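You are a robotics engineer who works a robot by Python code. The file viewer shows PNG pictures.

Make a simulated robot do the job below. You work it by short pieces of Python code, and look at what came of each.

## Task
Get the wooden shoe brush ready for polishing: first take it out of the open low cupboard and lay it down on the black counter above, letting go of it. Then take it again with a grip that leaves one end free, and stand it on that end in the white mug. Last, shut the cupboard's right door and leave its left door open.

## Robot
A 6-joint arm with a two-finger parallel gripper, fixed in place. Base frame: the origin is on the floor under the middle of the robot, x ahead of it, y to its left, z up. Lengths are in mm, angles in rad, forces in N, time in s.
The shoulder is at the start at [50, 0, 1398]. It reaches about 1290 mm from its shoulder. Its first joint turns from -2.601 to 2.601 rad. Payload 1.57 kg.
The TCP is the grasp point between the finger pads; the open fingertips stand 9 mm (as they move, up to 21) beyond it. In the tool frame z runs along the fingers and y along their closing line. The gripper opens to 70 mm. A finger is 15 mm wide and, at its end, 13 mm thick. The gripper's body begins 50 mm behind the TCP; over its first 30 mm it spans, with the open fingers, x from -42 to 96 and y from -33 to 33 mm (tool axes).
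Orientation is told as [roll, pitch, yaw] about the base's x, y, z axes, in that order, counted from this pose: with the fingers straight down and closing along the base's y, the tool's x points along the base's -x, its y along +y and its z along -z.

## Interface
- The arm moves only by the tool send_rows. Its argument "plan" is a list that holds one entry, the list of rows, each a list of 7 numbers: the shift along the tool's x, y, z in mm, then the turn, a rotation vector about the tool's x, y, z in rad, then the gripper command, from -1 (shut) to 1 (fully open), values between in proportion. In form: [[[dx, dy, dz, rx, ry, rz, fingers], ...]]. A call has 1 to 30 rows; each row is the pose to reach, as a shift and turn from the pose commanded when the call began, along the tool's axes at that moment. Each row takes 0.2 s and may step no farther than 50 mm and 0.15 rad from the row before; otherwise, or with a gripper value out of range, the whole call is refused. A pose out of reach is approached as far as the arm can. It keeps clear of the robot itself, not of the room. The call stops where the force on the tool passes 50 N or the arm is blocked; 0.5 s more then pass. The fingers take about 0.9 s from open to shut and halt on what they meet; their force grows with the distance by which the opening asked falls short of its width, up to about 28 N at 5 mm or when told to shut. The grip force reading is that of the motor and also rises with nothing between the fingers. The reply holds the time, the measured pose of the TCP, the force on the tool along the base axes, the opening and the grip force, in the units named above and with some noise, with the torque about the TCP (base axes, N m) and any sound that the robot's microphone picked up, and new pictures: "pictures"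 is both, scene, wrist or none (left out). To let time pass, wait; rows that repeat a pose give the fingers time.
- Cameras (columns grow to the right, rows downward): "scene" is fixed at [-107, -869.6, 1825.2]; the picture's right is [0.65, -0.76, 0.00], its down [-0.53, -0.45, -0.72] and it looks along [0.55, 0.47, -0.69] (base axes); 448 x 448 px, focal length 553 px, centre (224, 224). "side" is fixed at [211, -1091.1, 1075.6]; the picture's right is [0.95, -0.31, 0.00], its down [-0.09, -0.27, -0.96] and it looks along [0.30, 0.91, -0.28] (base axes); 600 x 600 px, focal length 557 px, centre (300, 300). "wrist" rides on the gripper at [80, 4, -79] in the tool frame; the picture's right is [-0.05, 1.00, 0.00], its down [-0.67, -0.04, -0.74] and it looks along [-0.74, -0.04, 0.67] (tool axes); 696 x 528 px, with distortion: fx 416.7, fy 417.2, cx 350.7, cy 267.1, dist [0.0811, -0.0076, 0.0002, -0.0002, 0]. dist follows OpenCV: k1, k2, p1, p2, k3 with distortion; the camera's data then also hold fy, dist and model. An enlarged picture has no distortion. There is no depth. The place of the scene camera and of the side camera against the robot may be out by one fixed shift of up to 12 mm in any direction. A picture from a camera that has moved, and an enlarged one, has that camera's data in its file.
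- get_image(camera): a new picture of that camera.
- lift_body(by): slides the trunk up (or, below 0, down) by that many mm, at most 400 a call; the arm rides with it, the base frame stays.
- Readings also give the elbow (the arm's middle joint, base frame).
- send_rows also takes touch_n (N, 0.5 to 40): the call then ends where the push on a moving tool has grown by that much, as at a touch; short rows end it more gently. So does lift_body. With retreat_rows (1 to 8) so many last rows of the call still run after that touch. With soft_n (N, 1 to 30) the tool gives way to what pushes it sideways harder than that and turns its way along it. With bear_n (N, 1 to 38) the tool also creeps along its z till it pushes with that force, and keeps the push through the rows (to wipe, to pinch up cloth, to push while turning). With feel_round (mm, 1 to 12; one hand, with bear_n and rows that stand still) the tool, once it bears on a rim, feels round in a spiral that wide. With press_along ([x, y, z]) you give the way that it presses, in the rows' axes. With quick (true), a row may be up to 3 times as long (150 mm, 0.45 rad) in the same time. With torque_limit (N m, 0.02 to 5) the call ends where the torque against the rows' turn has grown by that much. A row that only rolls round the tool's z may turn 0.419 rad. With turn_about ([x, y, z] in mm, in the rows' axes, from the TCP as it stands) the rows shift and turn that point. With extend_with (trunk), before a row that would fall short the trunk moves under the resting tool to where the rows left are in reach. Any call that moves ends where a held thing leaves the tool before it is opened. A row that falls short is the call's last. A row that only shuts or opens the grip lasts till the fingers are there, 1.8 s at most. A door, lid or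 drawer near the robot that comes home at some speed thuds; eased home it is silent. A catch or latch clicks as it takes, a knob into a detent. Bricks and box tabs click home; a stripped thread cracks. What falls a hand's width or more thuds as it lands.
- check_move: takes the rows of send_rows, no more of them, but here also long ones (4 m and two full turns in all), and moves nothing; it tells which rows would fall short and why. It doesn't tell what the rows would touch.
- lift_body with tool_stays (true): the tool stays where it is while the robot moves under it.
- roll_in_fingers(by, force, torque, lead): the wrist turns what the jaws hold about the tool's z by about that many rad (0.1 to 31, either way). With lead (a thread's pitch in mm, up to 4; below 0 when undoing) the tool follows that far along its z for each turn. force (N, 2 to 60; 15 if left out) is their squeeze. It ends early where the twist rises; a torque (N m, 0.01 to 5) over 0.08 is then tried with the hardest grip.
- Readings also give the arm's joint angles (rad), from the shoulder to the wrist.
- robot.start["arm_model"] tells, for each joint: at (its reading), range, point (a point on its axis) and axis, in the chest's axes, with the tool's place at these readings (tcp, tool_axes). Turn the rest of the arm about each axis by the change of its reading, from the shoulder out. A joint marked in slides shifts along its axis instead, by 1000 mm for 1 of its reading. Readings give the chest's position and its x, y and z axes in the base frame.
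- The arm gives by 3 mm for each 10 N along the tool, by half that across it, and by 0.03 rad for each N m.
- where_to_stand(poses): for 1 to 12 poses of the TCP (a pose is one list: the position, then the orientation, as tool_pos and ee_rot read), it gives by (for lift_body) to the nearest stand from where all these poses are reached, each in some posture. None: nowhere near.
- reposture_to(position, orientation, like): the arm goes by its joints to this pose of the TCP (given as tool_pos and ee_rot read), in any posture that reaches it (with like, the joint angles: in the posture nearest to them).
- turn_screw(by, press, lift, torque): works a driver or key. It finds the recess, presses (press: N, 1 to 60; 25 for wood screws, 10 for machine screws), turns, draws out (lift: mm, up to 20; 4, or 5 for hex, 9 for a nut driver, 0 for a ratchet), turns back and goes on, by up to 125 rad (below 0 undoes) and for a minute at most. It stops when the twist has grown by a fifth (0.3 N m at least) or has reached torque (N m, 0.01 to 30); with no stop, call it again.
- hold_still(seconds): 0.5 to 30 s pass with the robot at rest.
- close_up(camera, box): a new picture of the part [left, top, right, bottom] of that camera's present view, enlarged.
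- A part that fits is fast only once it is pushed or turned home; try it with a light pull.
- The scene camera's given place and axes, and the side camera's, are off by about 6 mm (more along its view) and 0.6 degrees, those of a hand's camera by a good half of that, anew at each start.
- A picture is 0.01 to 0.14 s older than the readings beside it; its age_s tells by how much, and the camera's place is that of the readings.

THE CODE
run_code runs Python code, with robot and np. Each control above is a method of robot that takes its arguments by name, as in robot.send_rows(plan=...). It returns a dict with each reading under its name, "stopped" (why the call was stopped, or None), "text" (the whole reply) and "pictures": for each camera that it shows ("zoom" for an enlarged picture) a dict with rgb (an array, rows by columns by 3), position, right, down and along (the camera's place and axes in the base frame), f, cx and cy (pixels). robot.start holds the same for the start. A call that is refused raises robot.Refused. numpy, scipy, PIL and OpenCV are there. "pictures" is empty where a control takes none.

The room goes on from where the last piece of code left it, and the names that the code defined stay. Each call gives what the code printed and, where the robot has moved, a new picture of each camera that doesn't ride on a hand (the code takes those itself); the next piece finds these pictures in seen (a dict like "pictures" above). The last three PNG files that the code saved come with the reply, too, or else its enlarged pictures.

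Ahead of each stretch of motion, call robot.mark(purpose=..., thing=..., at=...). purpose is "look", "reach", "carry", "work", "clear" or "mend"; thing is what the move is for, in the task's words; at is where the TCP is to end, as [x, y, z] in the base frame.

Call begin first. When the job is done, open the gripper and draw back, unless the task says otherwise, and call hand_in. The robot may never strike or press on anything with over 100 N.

Request:
begin()

```text
The code runs in /workdir/runs/start0.
time_s: 0.0
tool_pos: [683.1, -148.8, 1211.1]
ee_rot: [0.001, -0.001, -0.001]
wrist_force: [0.4, 0.0, -0.2]
moment: [-0.02, 0.03, 0.0]
width: 69.6
gripper_force: 0.1
joint angles: [0.23, 0.0, 0.086, 0.086, 0.0, -1.571, -0.23]
elbow: [585.7, -127.0, 1396.6]
trunk travel left (down, up): [-893.0, 77.0]
chest position: [0.2, 0.1, 1398.3]
chest axes: [[1.0, -0.0002, -0.0001], [0.0002, 1.0, 0.0], [0.0001, 0.0, 1.0]]
at 0 s; pictures: scene, side
```

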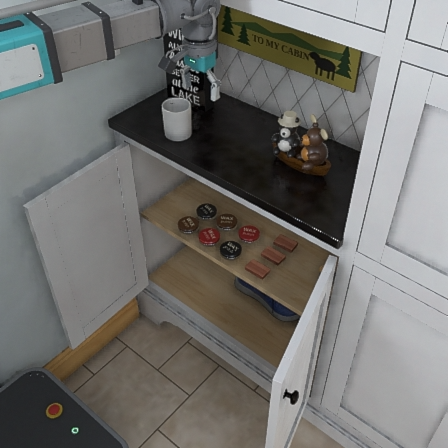

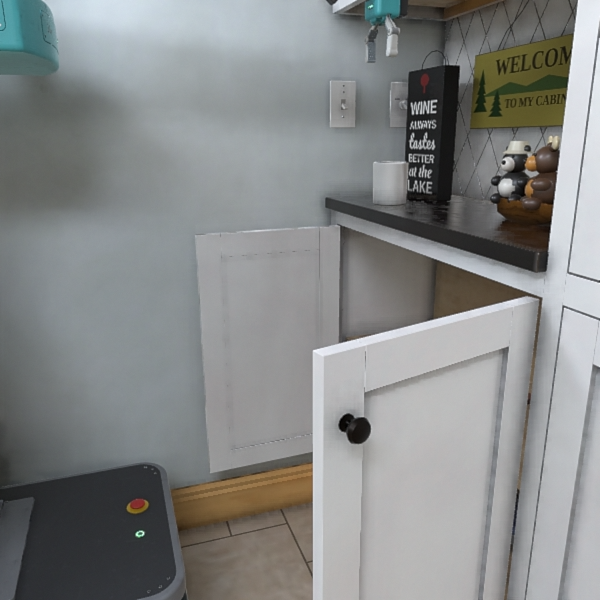

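```python
from PIL import Image
import json
s=robot.start
for k,v in s.items():
    if k!='pictures': print(k,v)
for k,p in s['pictures'].items():
    print(k,{a:b for a,b in p.items() if a!='rgb'})
r=robot.close_up(camera='scene',box=[130,160,340,370])
Image.fromarray(r['pictures']['zoom']['rgb']).save('a.png')
r=robot.get_image(camera='wrist')
print({a:b for a,b in r['pictures']['wrist'].items() if a!='rgb'})
Image.fromarray(r['pictures']['wrist']['rgb']).save('b.png')
r=robot.close_up(camera='side',box=[300,150,600,450])
Image.fromarray(r['pictures']['zoom']['rgb']).save('c.png')
```

```text
stopped None
text time_s: 0.0
tool_pos: [683.1, -148.8, 1211.1]
ee_rot: [0.001, -0.001, -0.001]
wrist_force: [0.4, 0.0, -0.2]
moment: [-0.02, 0.03, 0.0]
width: 69.6
gripper_force: 0.1
joint angles: [0.23, 0.0, 0.086, 0.086, 0.0, -1.571, -0.23]
elbow: [585.7, -127.0, 1396.6]
trunk travel left (down, up): [-893.0, 77.0]
chest position: [0.2, 0.1, 1398.3]
chest axes: [[1.0, -0.0002, -0.0001], [0.0002, 1.0, 0.0], [0.0001, 0.0, 1.0]]
time_s 0.0
tool_pos [683.1, -148.8, 1211.1]
ee_rot [0.001, -0.001, -0.001]
wrist_force [0.4, 0.0, -0.2]
moment [-0.02, 0.03, 0.0]
width 69.6
gripper_force 0.1
joint angles [0.23, 0.0, 0.086, 0.086, 0.0, -1.571, -0.23]
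elbow [585.7, -127.0, 1396.6]
trunk travel left (down, up) [-893.0, 77.0]
chest position [0.2, 0.1, 1398.3]
chest axes [[1.0, -0.0002, -0.0001], [0.0002, 1.0, 0.0], [0.0001, 0.0, 1.0]]
arm_model {'at': [0.23056, 0.0, 0.085, 0.085, 0.0, -1.5708, -0.23038], 'range': [[-2.56563, 2.56563], [0.0, 0.0], [0.0, 0.31416], [0.0, 0.31416], [-2.86234, 2.86234], [-2.00713, 2.00713], [-3.00197, 3.00197]], 'point': [[49.9, 0.0, -109.8], [49.9, 0.0, 0.2], [483.1, -101.7, 0.2], [585.4, -125.7, 0.2], [585.4, -125.7, 0.2], [682.7, -148.5, 0.2], [682.7, -148.5, -64.8]], 'axis': [[0.0001, 0.0, -1.0], [0.0, 0.0, 0.0], [0.9736, -0.2285, 0.0001], [0.9736, -0.2285, 0.0001], [0.9736, -0.2285, 0.0001], [-0.2285, -0.9736, 0.0], [0.0001, -0.0001, -1.0]], 'slides': [False, False, True, True, False, False, False], 'tcp': [682.7, -148.5, -185.9], 'tool_axes': [[-1.0, 0.0002, -0.0001], [0.0002, 1.0, -0.0001], [0.0001, -0.0001, -1.0]]}
scene {'position': array([-107. , -869.6, 1825.2]), 'right': array([ 0.6485, -0.7612,  0.    ]), 'down': array([-0.5254, -0.4476, -0.7236]), 'along': array([ 0.5508,  0.4692, -0.6902]), 'f': 553.0, 'cx': 224.0, 'cy': 224.0, 'age_s': 0.052}
wrist {'position': array([ 600.9, -142.1, 1292. ]), 'right': array([ 5.270e-02,  9.986e-01, -7.000e-04]), 'down': array([ 0.6668, -0.0346,  0.7444]), 'along': array([ 0.7434, -0.0397, -0.6677]), 'f': 416.7, 'cx': 350.7, 'cy': 267.1, 'fy': 417.2, 'dist': array([ 0.0811, -0.0076,  0.0002, -0.0002,  0.    ]), 'model': 'radial', 'age_s': 0.046}
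side {'position': array([  211. , -1091.1,  1075.6]), 'right': array([ 0.9506, -0.3105,  0.    ]), 'down': array([-0.0868, -0.2657, -0.9601]), 'along': array([ 0.2981,  0.9127, -0.2796]), 'f': 556.7, 'cx': 300.0, 'cy': 300.0, 'age_s': 0.099}
{'position': array([ 600.9, -142.1, 1292. ]), 'right': array([ 5.270e-02,  9.986e-01, -7.000e-04]), 'down': array([ 0.6668, -0.0346,  0.7444]), 'along': array([ 0.7434, -0.0397, -0.6677]), 'f': 416.7, 'cx': 350.7, 'cy': 267.1, 'fy': 417.2, 'dist': array([ 0.0811, -0.0076,  0.0002, -0.0002,  0.    ]), 'model': 'radial', 'age_s': 0.046}
at 0 s; pictures: a.png, b.png, c.png
```

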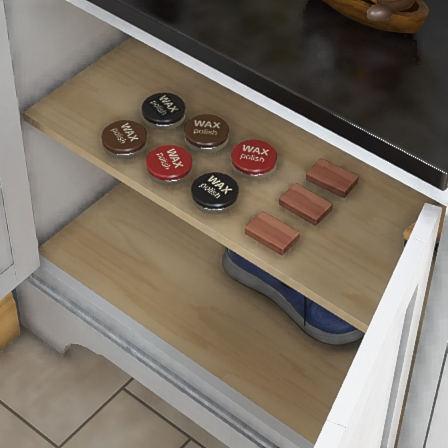

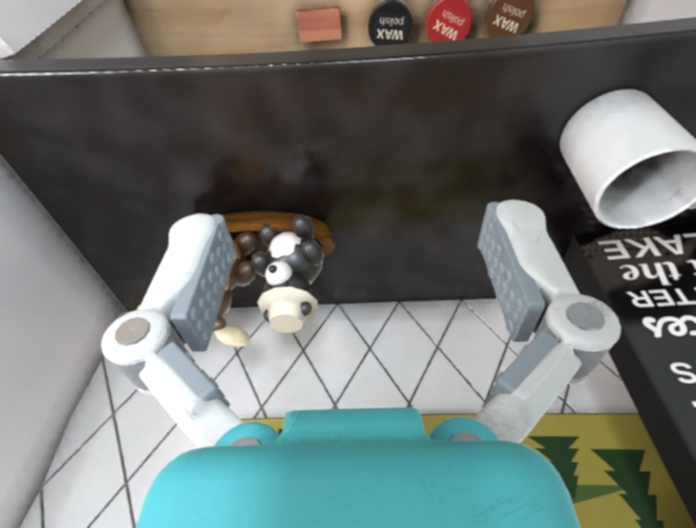

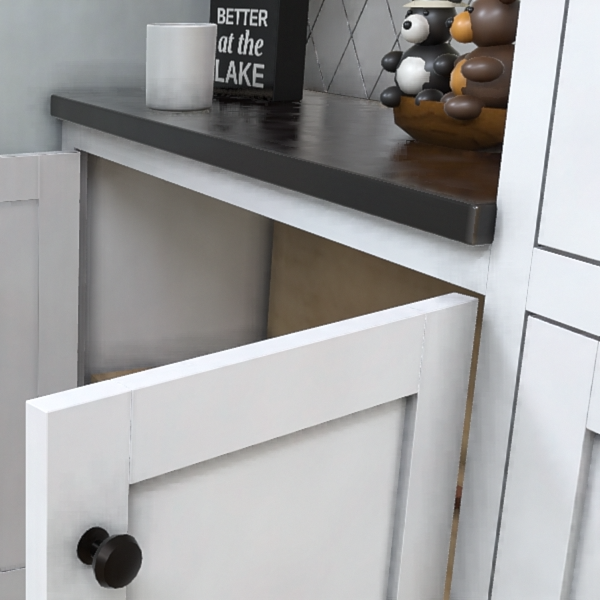

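```python
import cv2
from scipy.spatial.transform import Rotation as Rot
P0=robot.start['pictures']
def ray(p,u,v):
    if 'dist' in p and p.get('dist') is not None:
        K=np.array([[p['f'],0,p['cx']],[0,p.get('fy',p['f']),p['cy']],[0,0,1.]])
        x,y=cv2.undistortPoints(np.array([[[u,v]]],float),K,np.array(p['dist'],float))[0,0]
    else:
        x=(u-p['cx'])/p['f'];y=(v-p['cy'])/p.get('fy',p['f'])
    d=np.array(p['along'])+x*np.array(p['right'])+y*np.array(p['down'])
    return np.array(p['position'],float),d/np.linalg.norm(d)
def proj(p,X):
    X=np.atleast_2d(np.array(X,float))-p['position']
    c=np.stack([X@p['right'],X@p['down'],X@p['along']],1)
    x=c[:,0]/c[:,2];y=c[:,1]/c[:,2]
    if 'dist' in p and p.get('dist') is not None:
        k1,k2,p1,p2,k3=p['dist'];r2=x*x+y*y;g=1+k1*r2+k2*r2*r2+k3*r2**3
        x,y=x*g+2*p1*x*y+p2*(r2+2*x*x),y*g+p1*(r2+2*y*y)+2*p2*x*y
    return np.stack([p['cx']+p['f']*x,p['cy']+p.get('fy',p['f'])*y],1)
def tri(*obs):
    A=np.zeros((3,3));b=np.zeros(3);rs=[]
    for p,u,v in obs:
        o,d=ray(p,u,v);M=np.eye(3)-np.outer(d,d);A+=M;b+=M@o;rs.append((o,M))
    X=np.linalg.solve(A,b)
    return X.round(1),[round(float(np.linalg.norm(M@(X-o))),1) for o,M in rs]
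def onpl(p,u,v,ax,val):
    o,d=ray(p,u,v);return (o+d*(val-o[ax])/d[ax]).round(1)
def zoom(cam,box,name=None,scale=1):
    z=robot.close_up(camera=cam,box=box)['pictures']['zoom']
    if name:
        im=Image.fromarray(z['rgb'])
        if scale!=1: im=im.resize((int(im.width*scale),int(im.height*scale)),Image.LANCZOS)
        im.save(name)
    return z
sc,sd,wr=P0['scene'],P0['side'],P0['wrist']
print('counter front left top',tri((sc,109,120),(sd,326,197)))
print('counter front right top',tri((sc,339,243),(sd,537,252)))
print('left door top free',tri((sc,27,204),(sd,195,235)))
print('left door top hinge',tri((sc,129,144),(sd,339,226)))
print('left door bottom free',tri((sc,73,348),(sd,210,473)))
print('right door top free',tri((sc,277,381),(sd,319,352)))
print('right door top hinge',tri((sc,333,256),(sd,533,298)))
print('knob',tri((sc,294,397),(sd,359,430)))
print('mug top',tri((sc,176.5,105),(sd,390.5,162)))
print('mug top',tri((sc,176.5,105),(sd,390.5,162),(wr,655,188)))
z1=zoom('scene',[230,200,350,320],'a.png',2)
z2=zoom('scene',[130,150,250,270],'b.png',2)
z3=zoom('side',[330,240,530,440],'c.png',1.5)
print('block',tri((sc,257.5,269),(wr,319,22)))
print('tin black',tri((sc,231,249),(wr,391,22)))
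print('tin brown',tri((sc,188,224),(wr,510,15)))
```

```text
counter front left top (array([730. , 284.9, 926.7]), [1.9, 1.9])
counter front right top (array([ 730.9, -500.4,  930.2]), [2.0, 2.0])
left door top free (array([384.3, 234.1, 855.4]), [3.1, 3.1])
left door top hinge (array([745.5, 228. , 858.6]), [1.4, 1.4])
left door bottom free (array([382.5, 224.7, 209.9]), [4.4, 4.4])
right door top free (array([ 396.4, -579.4,  859.2]), [2.8, 2.8])
right door top hinge (array([ 748.5, -483.9,  861.2]), [1.7, 1.7])
knob (array([ 434. , -602.7,  773.7]), [3.2, 3.2])
mug top (array([ 807.2,   77.7, 1022.8]), [0.9, 0.9])
mug top (array([ 812.6,   80.3, 1023.1]), [4.7, 2.8, 7.0])
block (array([ 844.2, -204.1,  531.5]), [5.9, 5.9])
tin black (array([850.5, -88.6, 537.1]), [4.0, 4.0])
tin brown (array([857.5, 105.5, 522.6]), [6.1, 6.1])
at 0 s; pictures: a.png, b.png, c.png
```

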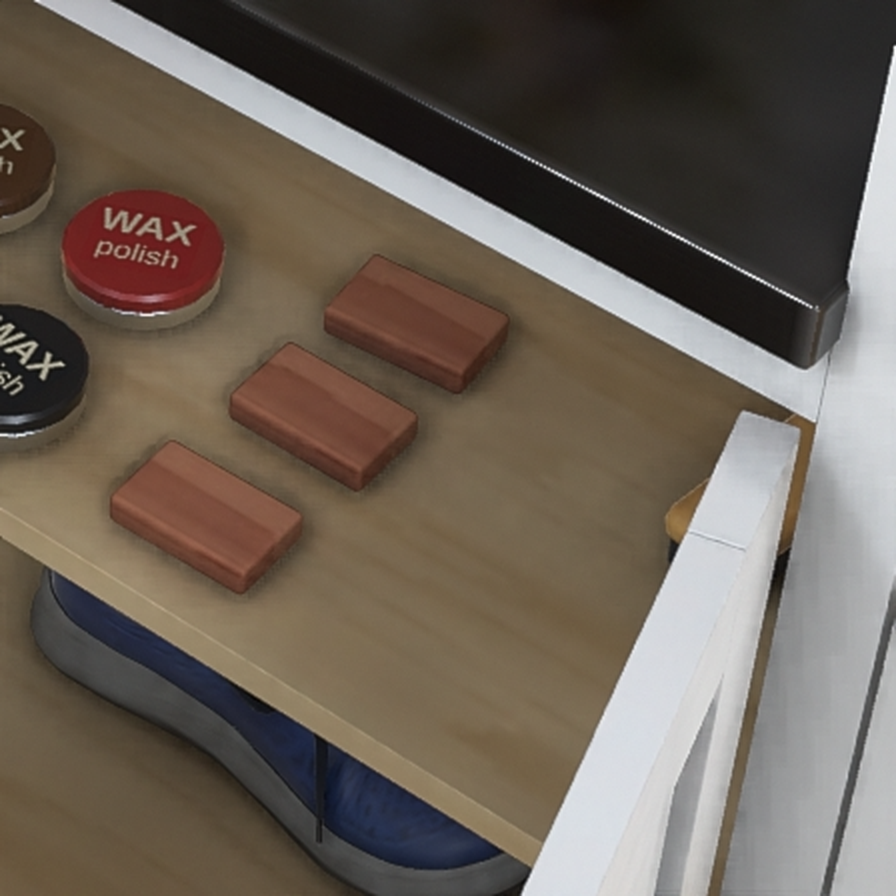

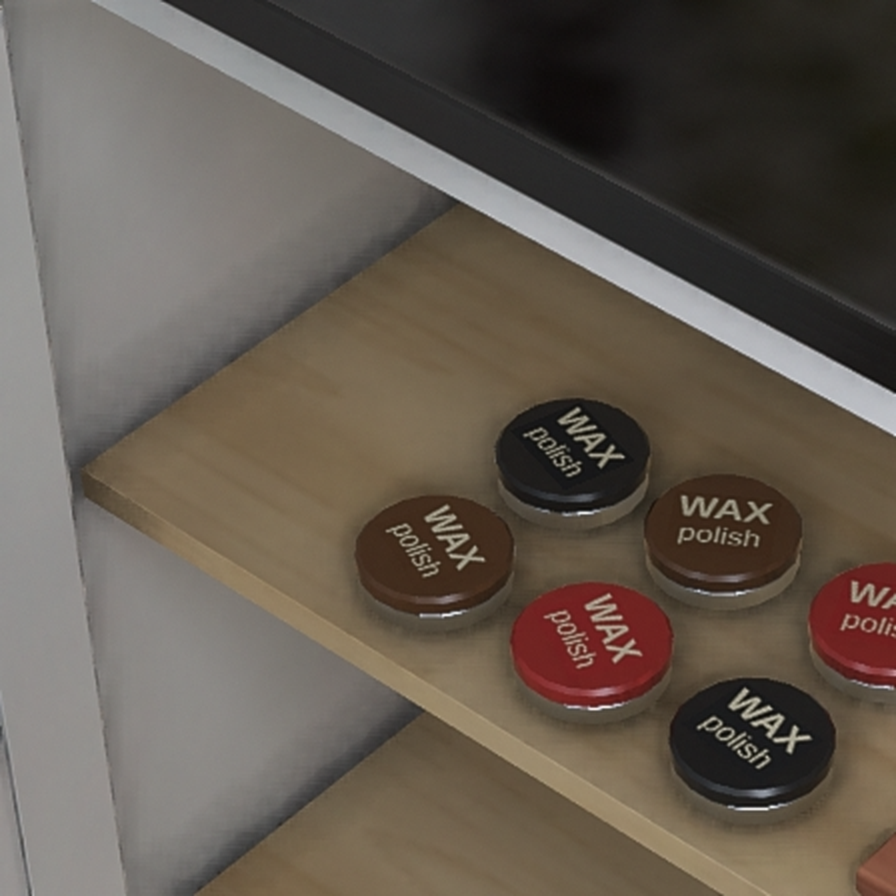

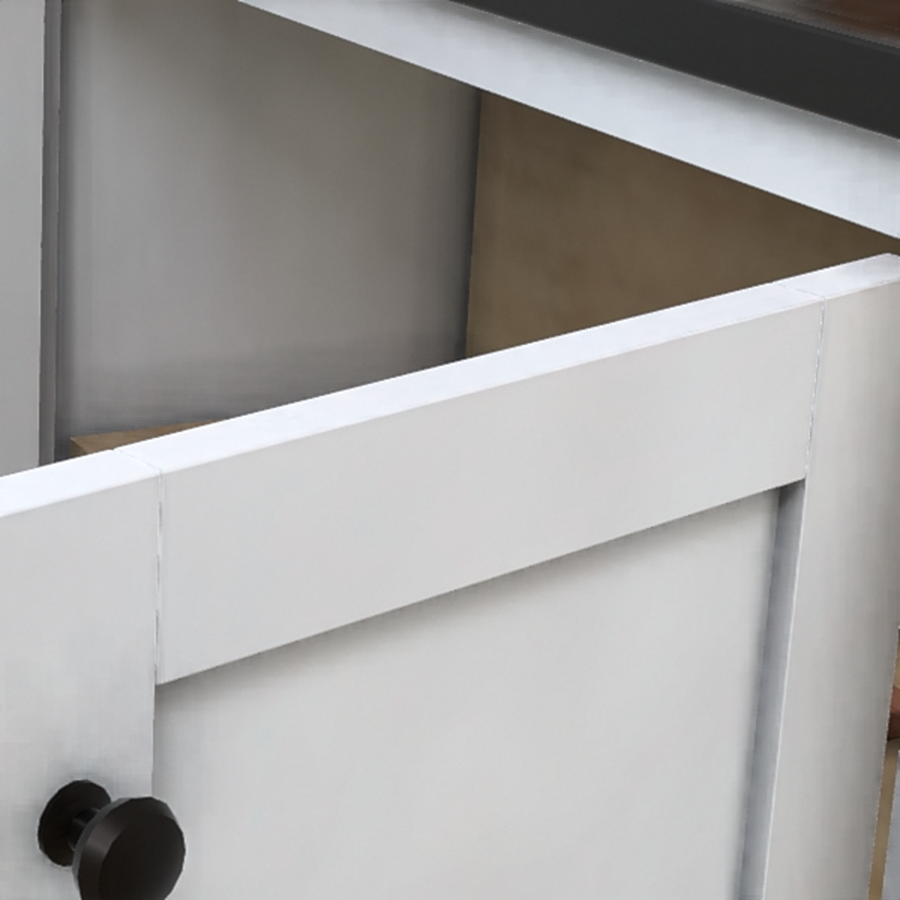

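```python
z4=zoom('scene',[295,230,370,305],'a.png',2)
z5=zoom('scene',[0,0,230,230],'b.png',2)
z6=zoom('side',[300,0,520,220],'c.png',1.5)
print('shelf front left top',tri((z2,83/2,470/2),(z3,71/1.5,439/1.5)))
for z in (550,560,570):
    print(z,onpl(z1,668/2,512/2,2,z),onpl(z1,800/2,415/2,2,z),onpl(z1,790/2,545/2,2,z))
print('blocks',[onpl(z1,u/2,v/2,2,532) for u,v in [(240,572),(302,517),(357,470),(418,418),(459,374),(509,315)]])
print('shelf edge',onpl(z1,0,507/2,2,520),onpl(z1,540/2,838/2,2,520))
print('wrist shelf right',onpl(wr,125,0,2,520),onpl(wr,150,55,2,520),onpl(wr,622,22,2,520))
print('counter back', onpl(wr,400,301,2,928),onpl(wr,130,308,2,928),onpl(sc,359,152,2,928),onpl(sc,225,94,2,928))
print('counter front', onpl(wr,100,68,2,928),onpl(wr,400,55,2,928),onpl(wr,650,37,2,928))
```

```text
shelf front left top (array([781.4, 257.8, 539.6]), [4.6, 4.6])
550 [ 949.9 -355.6  550. ] [1032.1 -367.7  550. ] [ 967.1 -403.6  550. ]
560 [ 941.6 -359.6  560. ] [1023.2 -371.6  560. ] [ 958.7 -407.2  560. ]
570 [ 933.4 -363.6  570. ] [1014.3 -375.6  570. ] [ 950.3 -410.9  570. ]
blocks [array([ 822.5, -232.2,  532. ]), array([ 863.3, -233.4,  532. ]), array([ 899.6, -235.2,  532. ]), array([ 940.7, -237.2,  532. ]), array([ 973.4, -235.4,  532. ]), array([1016.8, -231.3,  532. ])]
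shelf edge [ 794.  -126.9  520. ] [ 798.3 -399.8  520. ]
wrist shelf right [ 813.6 -509.7  520. ] [ 893.5 -506.2  520. ] [888.4 283.6 520. ]
counter back [1082.5  -96.9  928. ] [1077.3 -484.4  928. ] [1063.5 -355.3  928. ] [1058.3  118.9  928. ]
counter front [ 748.  -358.8  928. ] [ 747.1 -109.4  928. ] [749.1  84.5 928. ]
at 0 s; pictures: a.png, b.png, c.png
```

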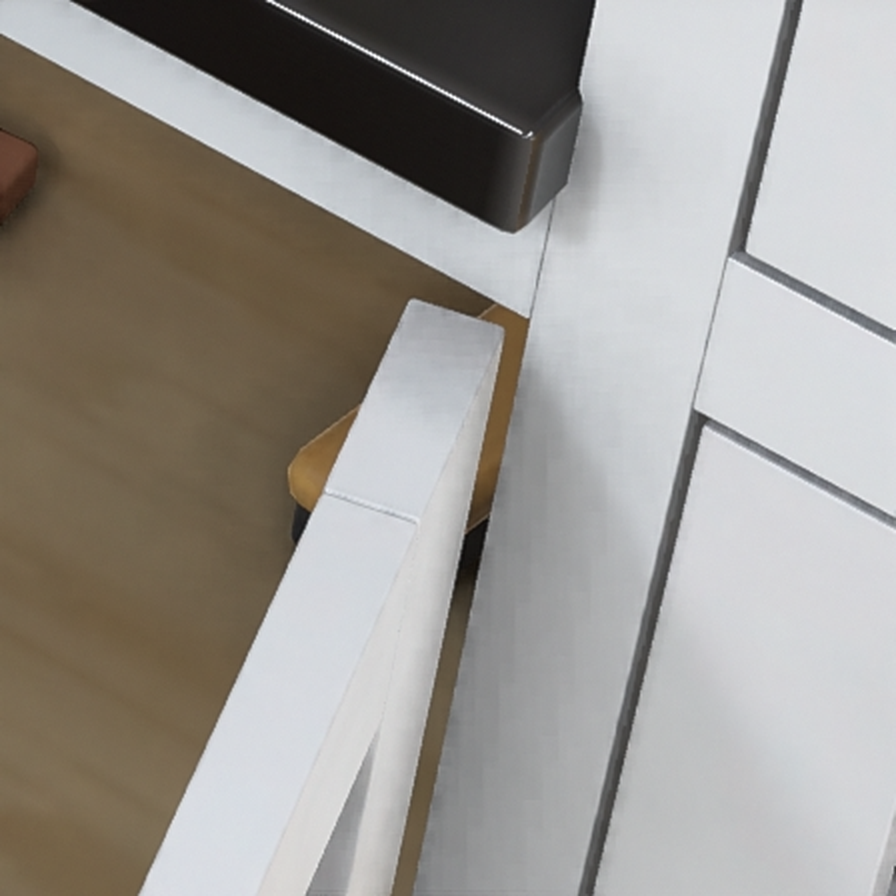

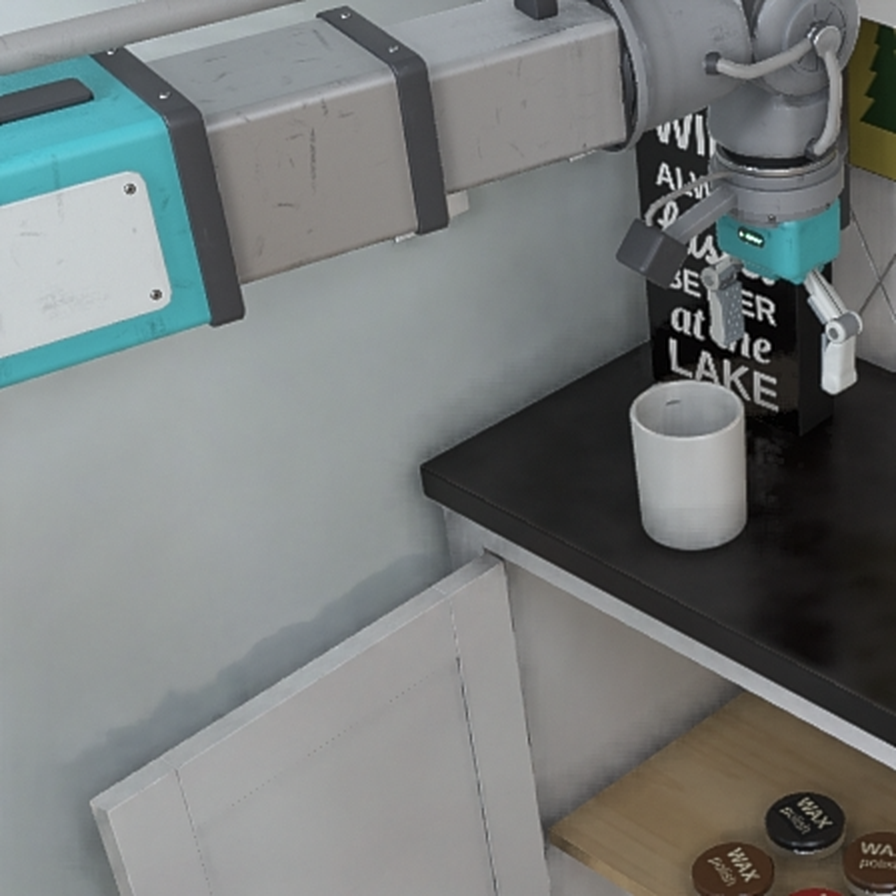

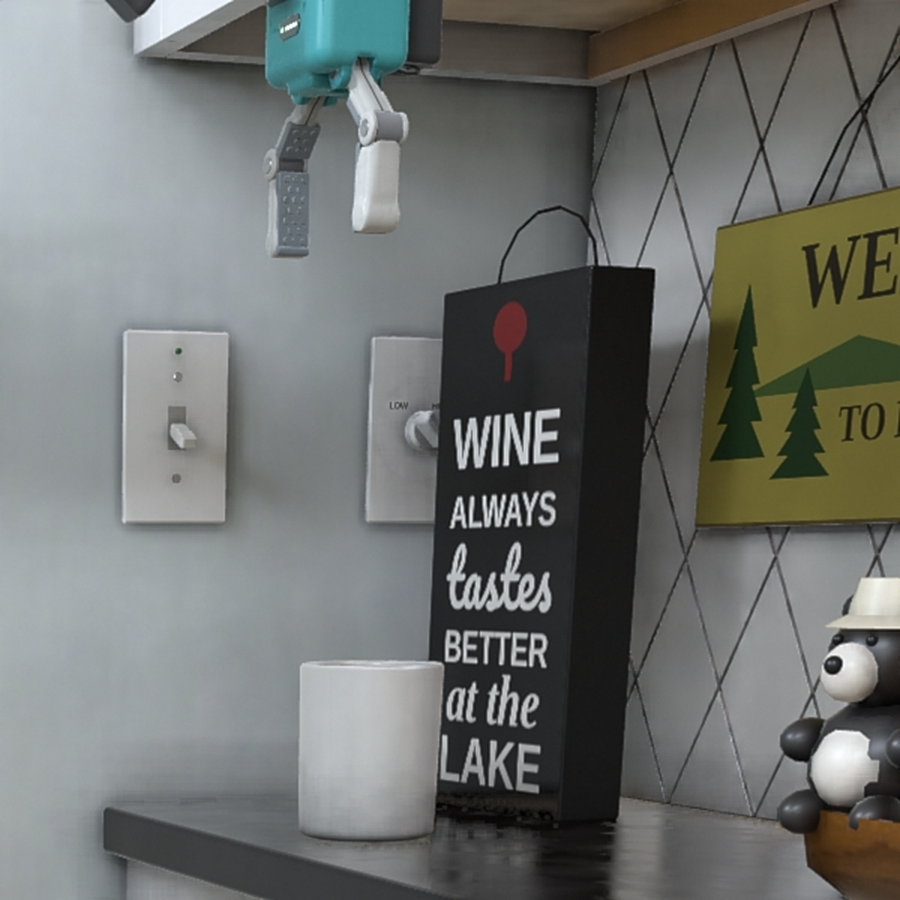

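```python
R0=np.diag([-1.,1,-1])
def Rof(rpy): return Rot.from_euler('xyz',rpy).as_matrix()@R0
def rpyof(R): return Rot.from_matrix(R@R0).as_euler('xyz')
print('upper cab front bottom',onpl(z6,134/1.5,56/1.5,1,285),'back',onpl(z6,592/1.5,86/1.5,1,285))
print('cupboard back',onpl(z3,482/1.5,92/1.5,1,262),onpl(z3,466/1.5,356/1.5,1,262))
print('opening top',onpl(z3,240/1.5,0,0,752),onpl(z3,899/1.5,238/1.5,0,752))
print('sign',tri((z5,800/2,447/2),(z6,560/1.5,823/1.5)),tri((z5,832/2,422/2),(z6,618/1.5,820/1.5)),onpl(z5,655/2,385/2,2,928))
print('sign top',onpl(z6,592/1.5,266/1.5,1,60))
print('gripper tips',tri((z5,838/2,388/2),(z6,376/1.5,232/1.5)),tri((z5,728/2,343/2),(z6,288/1.5,256/1.5)))
print('mug base',onpl(z5,694/2,522/2,2,930))
print('bears',onpl(sc,274,152,2,950),onpl(sc,330,172,2,950),onpl(wr,335,245,2,960),onpl(wr,270,214,2,950))
print('cam corners',[onpl(z5,u/2,v/2,1,-165) for u,v in [(660,288),(688,250),(667,245)]])
print(robot.check_move(plan=[[[0,0,20,0,0,0,1],[0,0,40,0,0,0,1],[0,0,60,0,0,0,1],[0,0,100,0,0,0,1],[100,-60,200,0,0,0,1],[100,-60,600,0,0,0,1]]])['text'])
print(robot.check_move(plan=[[[0,0,-20,0,0,0,1],[0,0,-40,0,0,0,1],[0,0,-60,0,0,0,1]]])['text'])
print(robot.where_to_stand(poses=[[990,-385,555,0,0,0],[990,-385,600,0,0,0],[600,-230,600,0,0,0]])['text'])
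print(robot.where_to_stand(poses=[[990,-385,555,0,0,0]])['text'])
```

```text
upper cab front bottom [ 743.1  285.  1361.5] back [1050.4  285.  1363. ]
cupboard back [1062.9  262.   741.1] [1064.8  262.   565.5]
opening top [752.  -14.7 863.7] [ 752.  -474.7  866.5]
sign (array([935.7,  86.5, 928.4]), [4.4, 4.4]) (array([977.9,  91.2, 928.3]), [4.3, 4.3]) [922.8 233.8 928. ]
sign top [ 920.4   60.  1228.8]
gripper tips (array([ 667.5, -185.3, 1205.2]), [0.3, 0.3]) (array([ 664.7, -106.2, 1204.8]), [0.8, 0.8])
mug base [804.   76.7 930. ]
bears [ 888.4 -196.1  950. ] [ 912.2 -355.6  950. ] [ 932.4 -177.5  960. ] [ 892.1 -244.4  950. ]
cam corners [array([ 559.1, -165. , 1302.5]), array([ 579.9, -165. , 1314.5]), array([ 565.9, -165. , 1322.7])]
would fall short: row 1, 2, 3, 4, 5, 6 (row 1: the arm can't take that pose from this posture; short by 20.0 mm and 0.0 rad; the last pose is in reach with the trunk moved by -600.0 mm; with extend_with the robot looks for a place from which the rows are in reach)
would fall short: row 1, 2, 3 (row 1: the arm can't take that pose from this posture; short by 20.0 mm and 0.0 rad; no clear posture reaches the last pose from here; with extend_with the robot looks for a place from which the rows are in reach)
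by: None
by: None
at 0 s; pictures: scene, side
```

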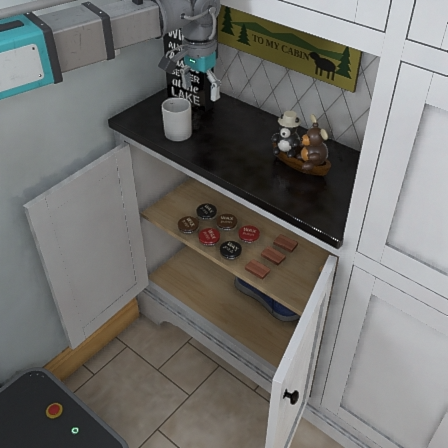

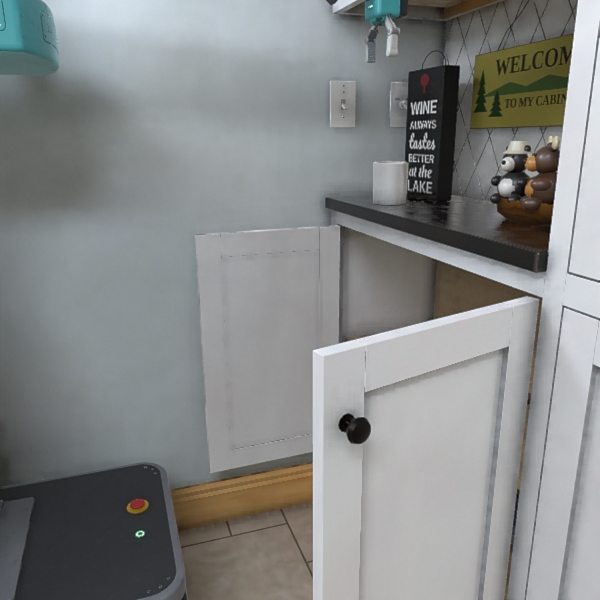

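```python
for z in (1212,1162,1112,912,812,612,562,512):
    print(z,robot.where_to_stand(poses=[[1000,-385,z,0,0,0]])['text'])
print(robot.check_move(plan=[[[0,0,2,0,0,0,1],[0,0,5,0,0,0,1],[0,0,10,0,0,0,1]]])['text'])
print(robot.check_move(plan=[[[-320,-240,0,0,0,0,1]]])['text'])
print(robot.check_move(plan=[[[-320,-240,640,0,0,0,1]]])['text'])
print(robot.check_move(plan=[[[60,-80,0,0,0,0,1]]])['text'])
print(robot.check_move(plan=[[[60,-80,0,0,0.3,0,1],[60,-80,0,0,-0.3,0,1],[60,-80,0,0,-0.6,0,1]]])['text'])
```

```text
1212 by: 0.0
1162 by: None
1112 by: -100.0
912 by: -300.0
812 by: -400.0
612 by: -600.0
562 by: None
512 by: -700.0
would fall short: row 2, 3 (row 2: the arm can't take that pose from this posture; short by 5.0 mm and 0.0 rad; no clear posture reaches the last pose from here; with extend_with the robot looks for a place from which the rows are in reach)
every row is in reach
would fall short: row 1 (row 1: the arm can't take that pose from this posture; short by 754.0 mm and 0.0 rad; no clear posture reaches the last pose from here; with extend_with the robot looks for a place from which the rows are in reach)
every row is in reach
would fall short: row 1, 2, 3 (row 1: the arm can't take that pose from this posture; short by 50.0 mm and 0.157 rad; no clear posture reaches the last pose from here; it does with the tool turned by [0.0, 0.524, 0.0] rad about the base axes; with extend_with the robot looks for a place from which the rows are in reach)
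at 0 s; pictures: scene, side
```

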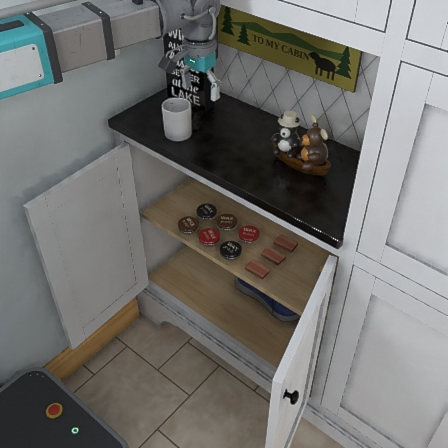

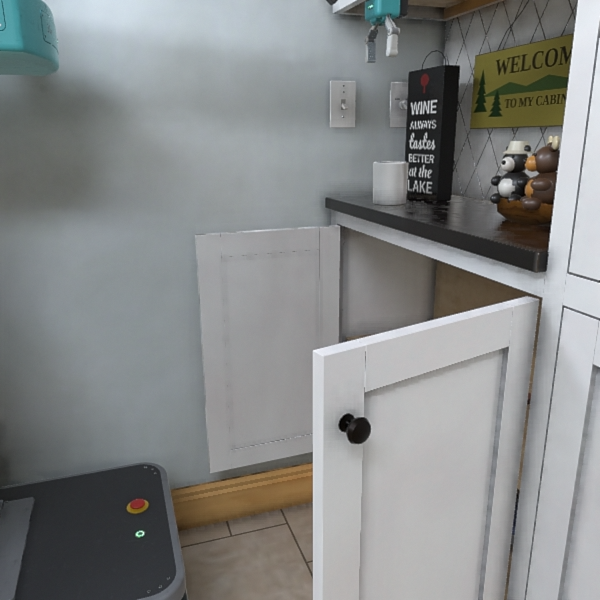

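```python
ad=np.array([0.9736,-0.2285,0]);an=np.array([-0.2285,-0.9736,0]);S=np.array([50-14,0,1398.])
def sect(u,v,sy,sz):
    o,d=ray(z5,u/2,v/2)
    A=np.stack([d,-ad,-(sy*an+sz*np.array([0,0,1.]))],1)
    return np.linalg.solve(A,S-o)[1:].round(0)
print('last: neartop',sect(520,56,1,1),'nearbot',sect(530,170,1,-1),'fartop',sect(450,17,-1,1))
print('mid: neartop',sect(300,97,1,1),'nearbot',sect(330,258,1,-1),'fartop',sect(230,38,-1,1))
print('flange bottom',sect(632,148,0.7,-0.7))
print('wrist right', sect(858,15,0,1e-3))
o,d=ray(z5,858/2,15/2);W=np.array([683-14,-148.5,1398]);print('wrist rad',np.linalg.norm(np.cross(W-o,d)))
print(proj(z5,W)*2)
zz=zoom('scene',[110,0,240,130],'a.png',2)
```

```text
last: neartop [490.  31.] nearbot [492.  25.] fartop [488.  29.]
mid: neartop [380.  47.] nearbot [385.  33.] fartop [387.  40.]
flange bottom [545.  40.]
wrist right [   698. -10480.]
wrist rad 38.531850181854225
[[779.84115275  16.71628512]]
at 0 s; pictures: a.png
```

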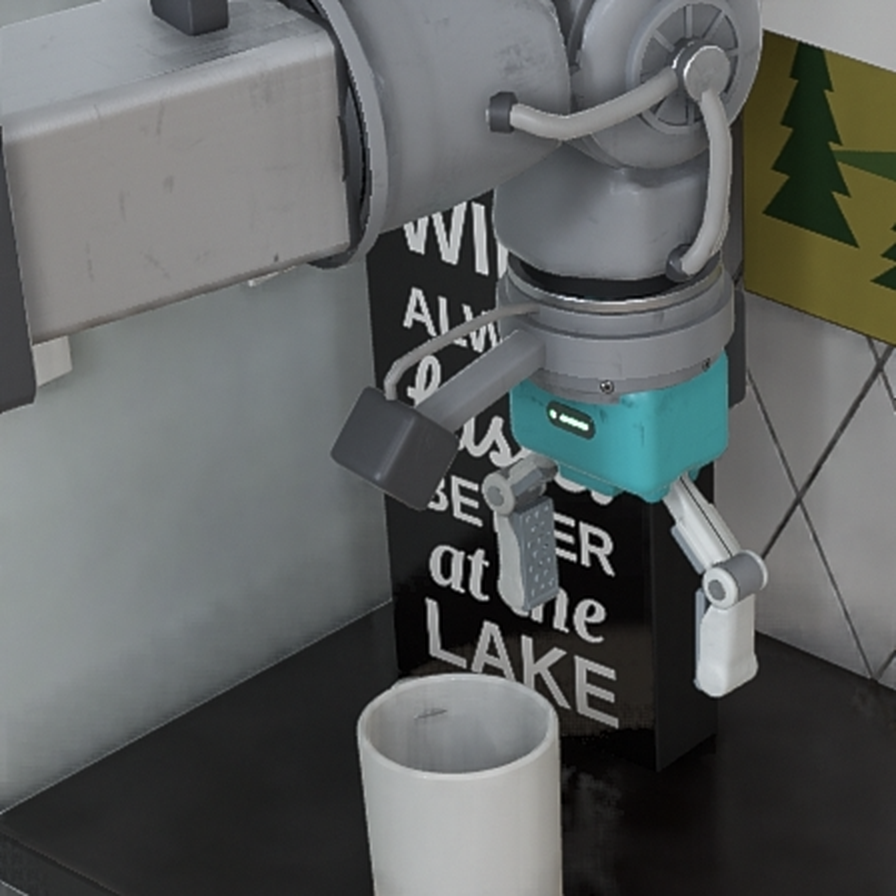

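```python
from scipy.spatial.transform import Slerp
LW=186.1
cmd={'p':np.array([682.9,-148.5,1212.3]),'R':R0.copy(),'g':1.0}
last={'r':robot.start}
def show(r):
    last['r']=r
    print('t',r['time_s'],'stop',r['stopped'],'pos',r['tool_pos'],'rot',r['ee_rot'],'F',r['wrist_force'],'M',r['moment'],'w',r['width'],'gf',r['gripper_force'],'q',r['joint angles'],'chest',r['chest position'][2])
    print('   cmd',cmd['p'].round(1),rpyof(cmd['R']).round(3))
    ex=[l for l in r['text'].split('\n') if l.split(':')[0] not in ('time_s','tool_pos','ee_rot','wrist_force','moment','width','gripper_force','joint angles','elbow','trunk travel left (down, up)','chest position','chest axes')]
    if ex: print('   ',ex)
def wristz(): return (cmd['p']-LW*cmd['R'][:,2])[2]
def fixz(p,R):
    return np.array([p[0],p[1],wristz()+LW*R[2,2]])
def torows(poses):
    rows=[]
    for p,R,g in poses:
        rows.append([float(x) for x in list(cmd['R'].T@(p-cmd['p']))+list(Rot.from_matrix(cmd['R'].T@R).as_rotvec())+[g]])
    return rows
def line(xy,R=None,g=None,step=32,astep=0.1,nmin=2,via=None):
    R=cmd['R'] if R is None else R; g=cmd['g'] if g is None else g
    a=cmd['p'][:2];b=np.array(xy[:2],float)
    m=(a+b)/2 if via is None else np.array(via,float)
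    ang=Rot.from_matrix(cmd['R'].T@R).magnitude()
    n=max(nmin,int(np.ceil(max((np.linalg.norm(m-a)+np.linalg.norm(b-m))/step,ang/astep))))
    sl=Slerp([0,1],Rot.from_matrix([cmd['R'],R]));out=[]
    for i in range(1,n+1):
        t=i/n;s=0.35*t+0.65*(3*t*t-2*t**3)
        Ri=sl(min(s,1)).as_matrix()
        out.append((fixz((1-s)**2*a+2*s*(1-s)*m+s*s*b,Ri),Ri,g))
    return out
def run(poses,check=True,**kw):
    rows=torows(poses)
    if check:
        t=robot.check_move(plan=[rows])['text']
        if 'every row' not in t: raise Exception(t)
    r=robot.send_rows(plan=[rows],**kw)
    cmd['p'],cmd['R'],cmd['g']=poses[-1][0].copy(),poses[-1][1].copy(),poses[-1][2]
    if r['stopped']:
        cmd['p']=np.array(r['tool_pos'],float);cmd['R']=Rof(r['ee_rot'])
    show(r);return r
def lift(by,**kw):
    z0=last['r']['chest position'][2]
    r=robot.lift_body(by=float(by),**kw)
    cmd['p'][2]+= by if not r['stopped'] else r['chest position'][2]-z0
    show(r);return r
def wpic(name,scale=1):
    p=robot.get_image(camera='wrist')['pictures']['wrist']
    im=Image.fromarray(p['rgb'])
    if scale!=1: im=im.resize((int(im.width*scale),int(im.height*scale)),Image.LANCZOS)
    im.save(name);return p
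robot.mark(purpose='reach',thing='wooden shoe brush',at=[640,-238,612])
r=run(line([640,-238],nmin=4))
r=lift(-400)
w1=wpic('a.png')
if not r['stopped']:
    r=lift(-200)
    w2=wpic('b.png')
```

```text
t 1.4 stop None pos [640.5, -236.2, 1210.8] rot [0.001, -0.001, -0.001] F [0.1, 0.1, -0.6] M [-0.02, 0.0, -0.03] w 69.6 gf 0.0 q [0.382, 0.0, 0.079, 0.079, 0.002, -1.571, -0.384] chest 1398.3
   cmd [ 640.  -238.  1212.3] [0. 0. 0.]
    ["joints allow a turn about the tool's z of: [3.316, -2.618]"]
t 6.3 stop None pos [640.0, -236.9, 813.0] rot [0.001, -0.001, -0.001] F [0.1, 0.5, 0.6] M [0.0, 0.0, 0.01] w 69.6 gf 0.1 q [0.382, 0.0, 0.079, 0.079, 0.0, -1.571, -0.382] chest 999.1
   cmd [ 640.  -238.   812.3] [0. 0. 0.]
t 9.1 stop None pos [640.1, -237.4, 613.5] rot [0.001, -0.001, -0.001] F [0.6, -0.4, -0.1] M [0.0, -0.01, -0.02] w 69.6 gf 0.1 q [0.382, 0.0, 0.079, 0.079, 0.0, -1.571, -0.382] chest 797.9
   cmd [ 640.  -238.   612.3] [0. 0. 0.]
at 9 s; pictures: scene, side, a.png, b.png
```

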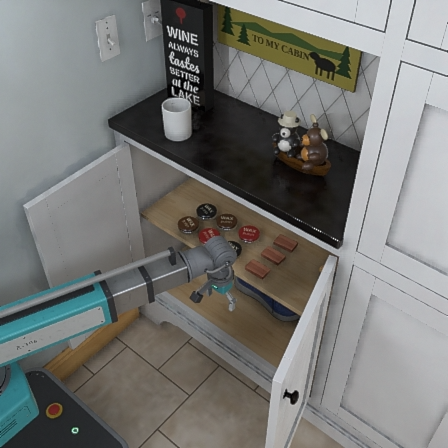

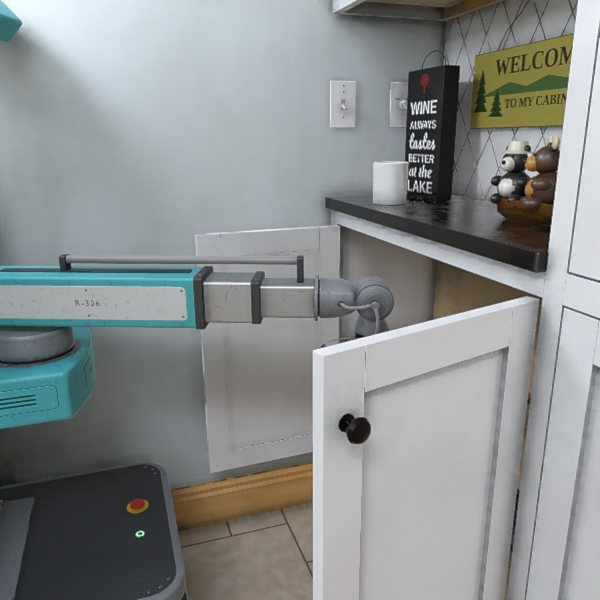

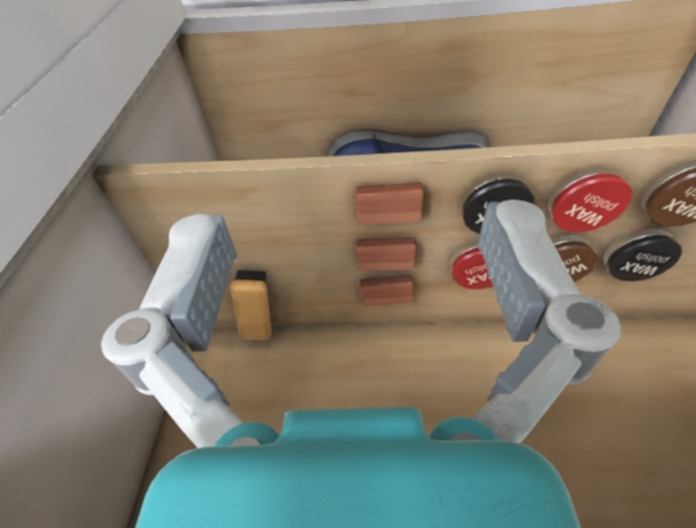

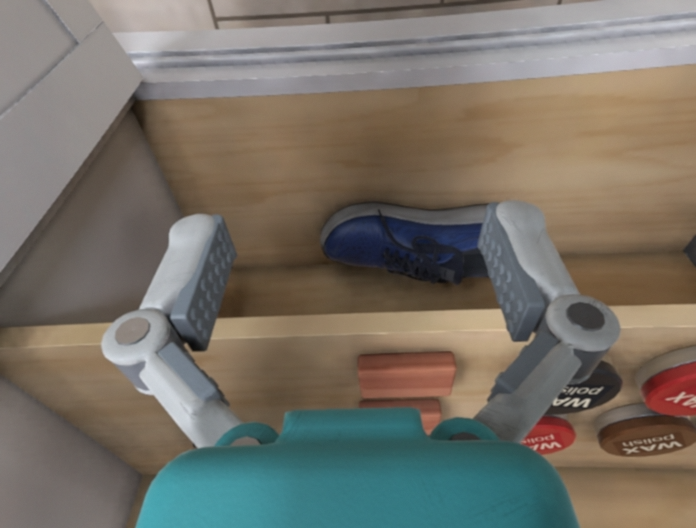

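```python
s1=zoom('side',[250,220,410,380],'a.png',1.5)
def crop(p,box,name,k=6):
    Image.fromarray(p['rgb']).crop(box).resize(((box[2]-box[0])*k,(box[3]-box[1])*k),Image.BICUBIC).save(name)
crop(w1,(210,160,440,360),'b.png',4)
crop(w2,(330,290,530,440),'c.png',4)
```

```text
at 9 s; pictures: a.png, b.png, c.png
```

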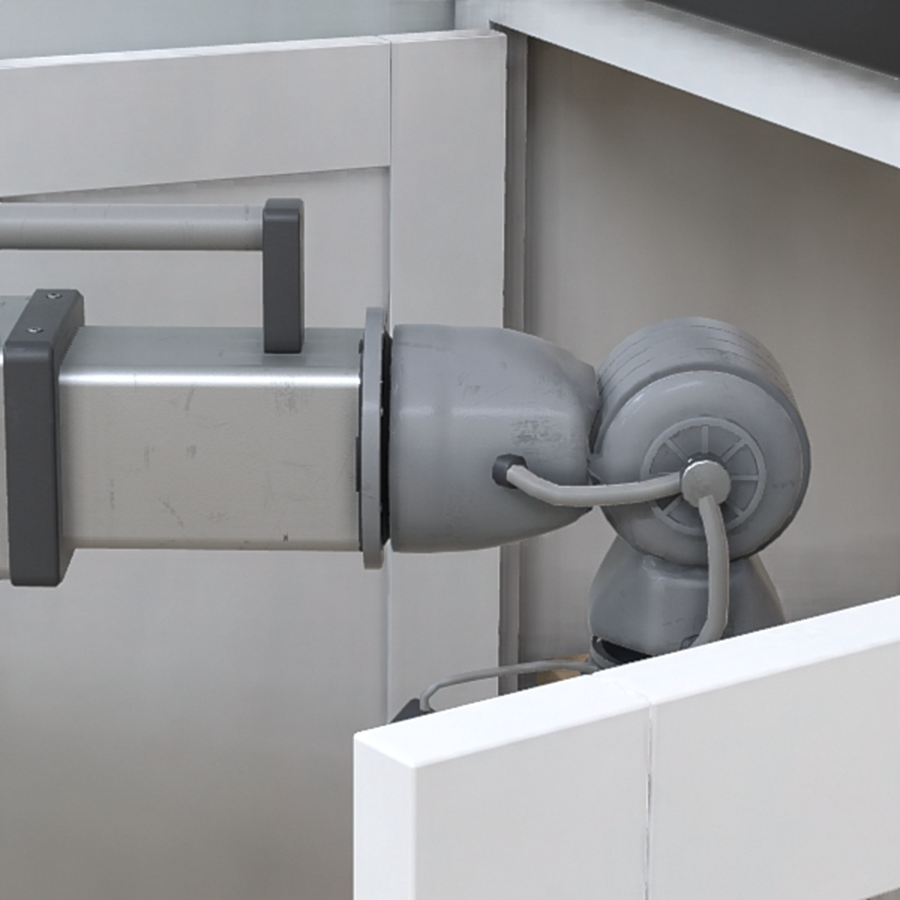

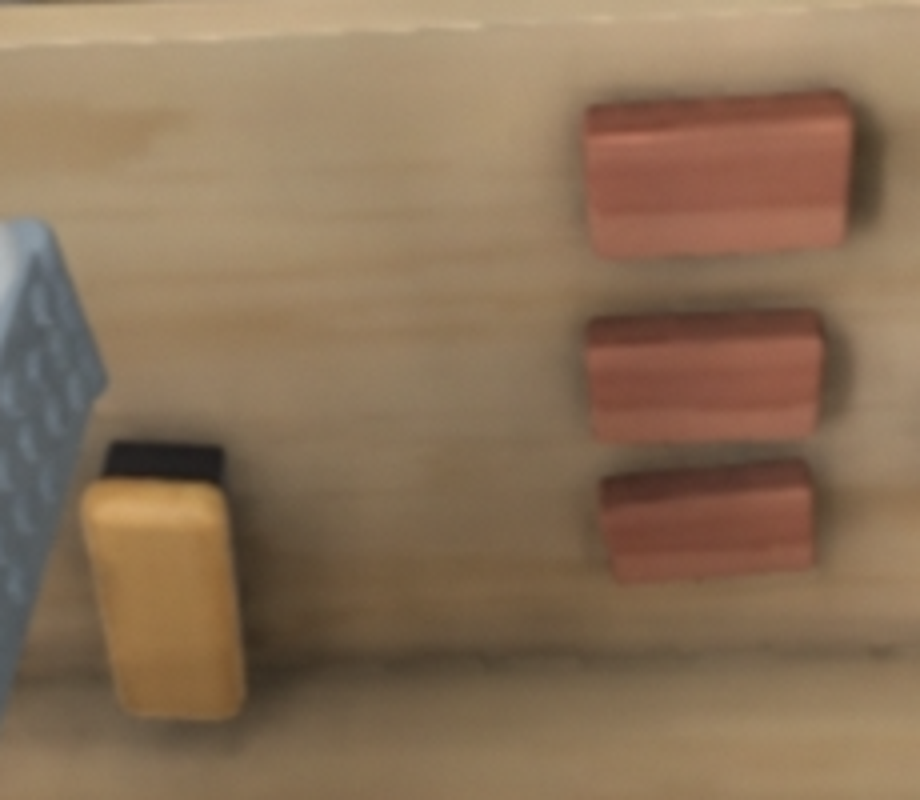

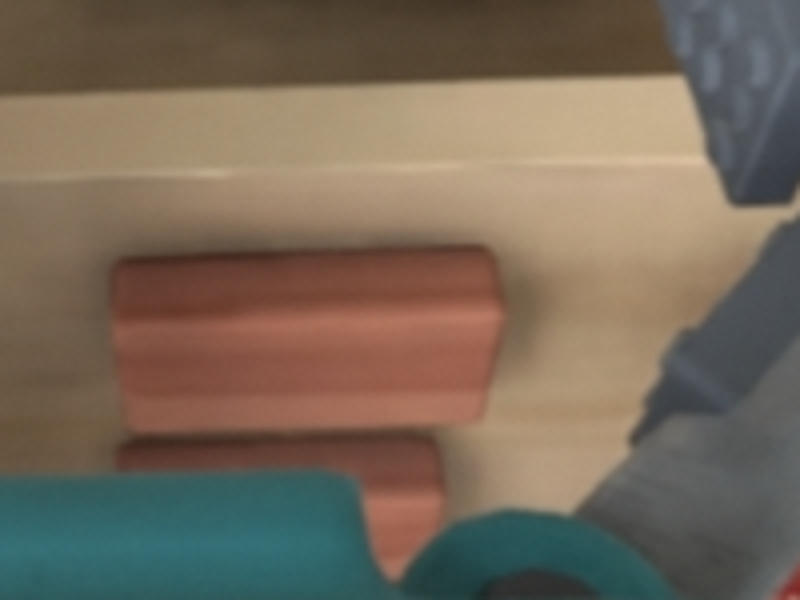

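```python
A=lambda u,v:(w1,210+u/4-0.5,160+v/4-0.5)
B=lambda u,v:(w2,330+u/4-0.5,290+v/4-0.5)
print(w1['position'],w2['position'])
print('block top corners',tri(A(587,140),B(114,322)),tri(A(852,125),B(503,305)),tri(A(597,258),B(126,432)),tri(A(843,244),B(484,420)))
print('block bottom',tri(A(590,104),B(118,260)),tri(A(845,91),B(490,245)))
for zs in (535,540,545):
    print(zs,'shelf edge',onpl(*A(700,15),2,zs),onpl(*B(300,172),2,zs),'back',onpl(*A(500,662),2,zs),'bristle',onpl(*A(110,441),2,zs),onpl(*A(223,447),2,zs))
for zt in (570,575,580):
    print(zt,[onpl(*A(u,v),2,zt) for u,v in [(86,520),(230,525),(118,712),(243,714)]])
def vpl(p,u,v,P,n):
    o,d=ray(p,u,v);n=np.array(n,float);return (o+d*((np.array(P)-o)@n)/(d@n)).round(1)
n=[-np.sin(0.382),-np.cos(0.382),0]
print('post top',vpl(s1,284/1.5,202/1.5,[50,0,0],n),'wrist',vpl(s1,700/1.5,442/1.5,[50,0,0],n),'flange',vpl(s1,375/1.5,308/1.5,[50,0,0],n),vpl(s1,373/1.5,568/1.5,[50,0,0],n))
print('rail',[onpl(s1,899/1.5,167/1.5,0,x) for x in (750,760)])
```

```text
[ 558.6 -232.   891.6] [ 558.1 -232.5  691.7]
block top corners (array([ 831.7, -241.5,  545.7]), [0.7, 0.7]) (array([ 832.5, -172.5,  543.5]), [0.2, 0.2]) (array([ 870.3, -240.7,  548.4]), [0.9, 0.9]) (array([ 869.8, -172.3,  547.6]), [0.1, 0.1])
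block bottom (array([ 828.2, -240.5,  535.2]), [0.7, 0.7]) (array([ 829.5, -173.4,  533.2]), [0.3, 0.3])
535 shelf edge [ 802.8 -211.3  535. ] [ 801.1 -209.2  535. ] back [1085.9 -284.9  535. ] bristle [ 953.4 -399.4  535. ] [ 958.2 -364.   535. ]
540 shelf edge [ 799.4 -211.5  540. ] [ 793.3 -209.9  540. ] back [1078.5 -284.1  540. ] bristle [ 947.9 -397.   540. ] [ 952.6 -362.2  540. ]
545 shelf edge [ 795.9 -211.8  545. ] [ 785.6 -210.7  545. ] back [1071.1 -283.4  545. ] bristle [ 942.3 -394.7  545. ] [ 947.  -360.3  545. ]
570 [array([ 950.2, -399.4,  570. ]), array([ 955.1, -356.4,  570. ]), array([1057.2, -416.6,  570. ]), array([1061.3, -373.2,  570. ])]
575 [array([ 944.1, -396.8,  575. ]), array([ 948.9, -354.4,  575. ]), array([1049.4, -413.7,  575. ]), array([1053.5, -371. ,  575. ])]
580 [array([ 938. , -394.2,  580. ]), array([ 942.8, -352.5,  580. ]), array([1041.7, -410.9,  580. ]), array([1045.7, -368.8,  580. ])]
post top [ 508.2 -184.1  877.8] wrist [ 629.8 -232.9  802.8] flange [ 534.6 -194.7  844.4] [ 534.7 -194.7  758.8]
rail [array([ 750. , -134.9,  865. ]), array([ 760. , -117.1,  861.1])]
at 9 s; pictures: none, as the robot has not moved
```

```python
robot.mark(purpose='reach',thing='wooden shoe brush',at=[1000,-386,565])
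r=lift(-47)
r=run(line([922,-373],R=Rof([0,0,-0.157]),via=[790,-345]))
w3=wpic('a.png',1.5)
s2=zoom('side',[330,200,550,420],'b.png',1.2)
```

```text
t 10.0 stop None pos [640.0, -237.8, 563.3] rot [0.001, -0.001, -0.001] F [-0.1, -0.7, 0.2] M [0.02, -0.02, 0.01] w 69.6 gf 0.1 q [0.382, 0.0, 0.079, 0.079, 0.0, -1.571, -0.382] chest 749.9
   cmd [ 640.  -238.   565.3] [0. 0. 0.]
t 12.5 stop None pos [922.3, -373.5, 563.9] rot [0.004, 0.002, -0.156] F [-0.1, -0.5, 0.2] M [-0.02, 0.0, 0.01] w 69.6 gf 0.0 q [0.405, 0.0, 0.234, 0.234, 0.003, -1.574, -0.25] chest 750.3
   cmd [ 922.  -373.   565.3] [ 0.     0.    -0.157]
    ["joints allow a turn about the tool's z of: [3.142, -2.618]"]
at 12 s; pictures: scene, side, a.png, b.png
```

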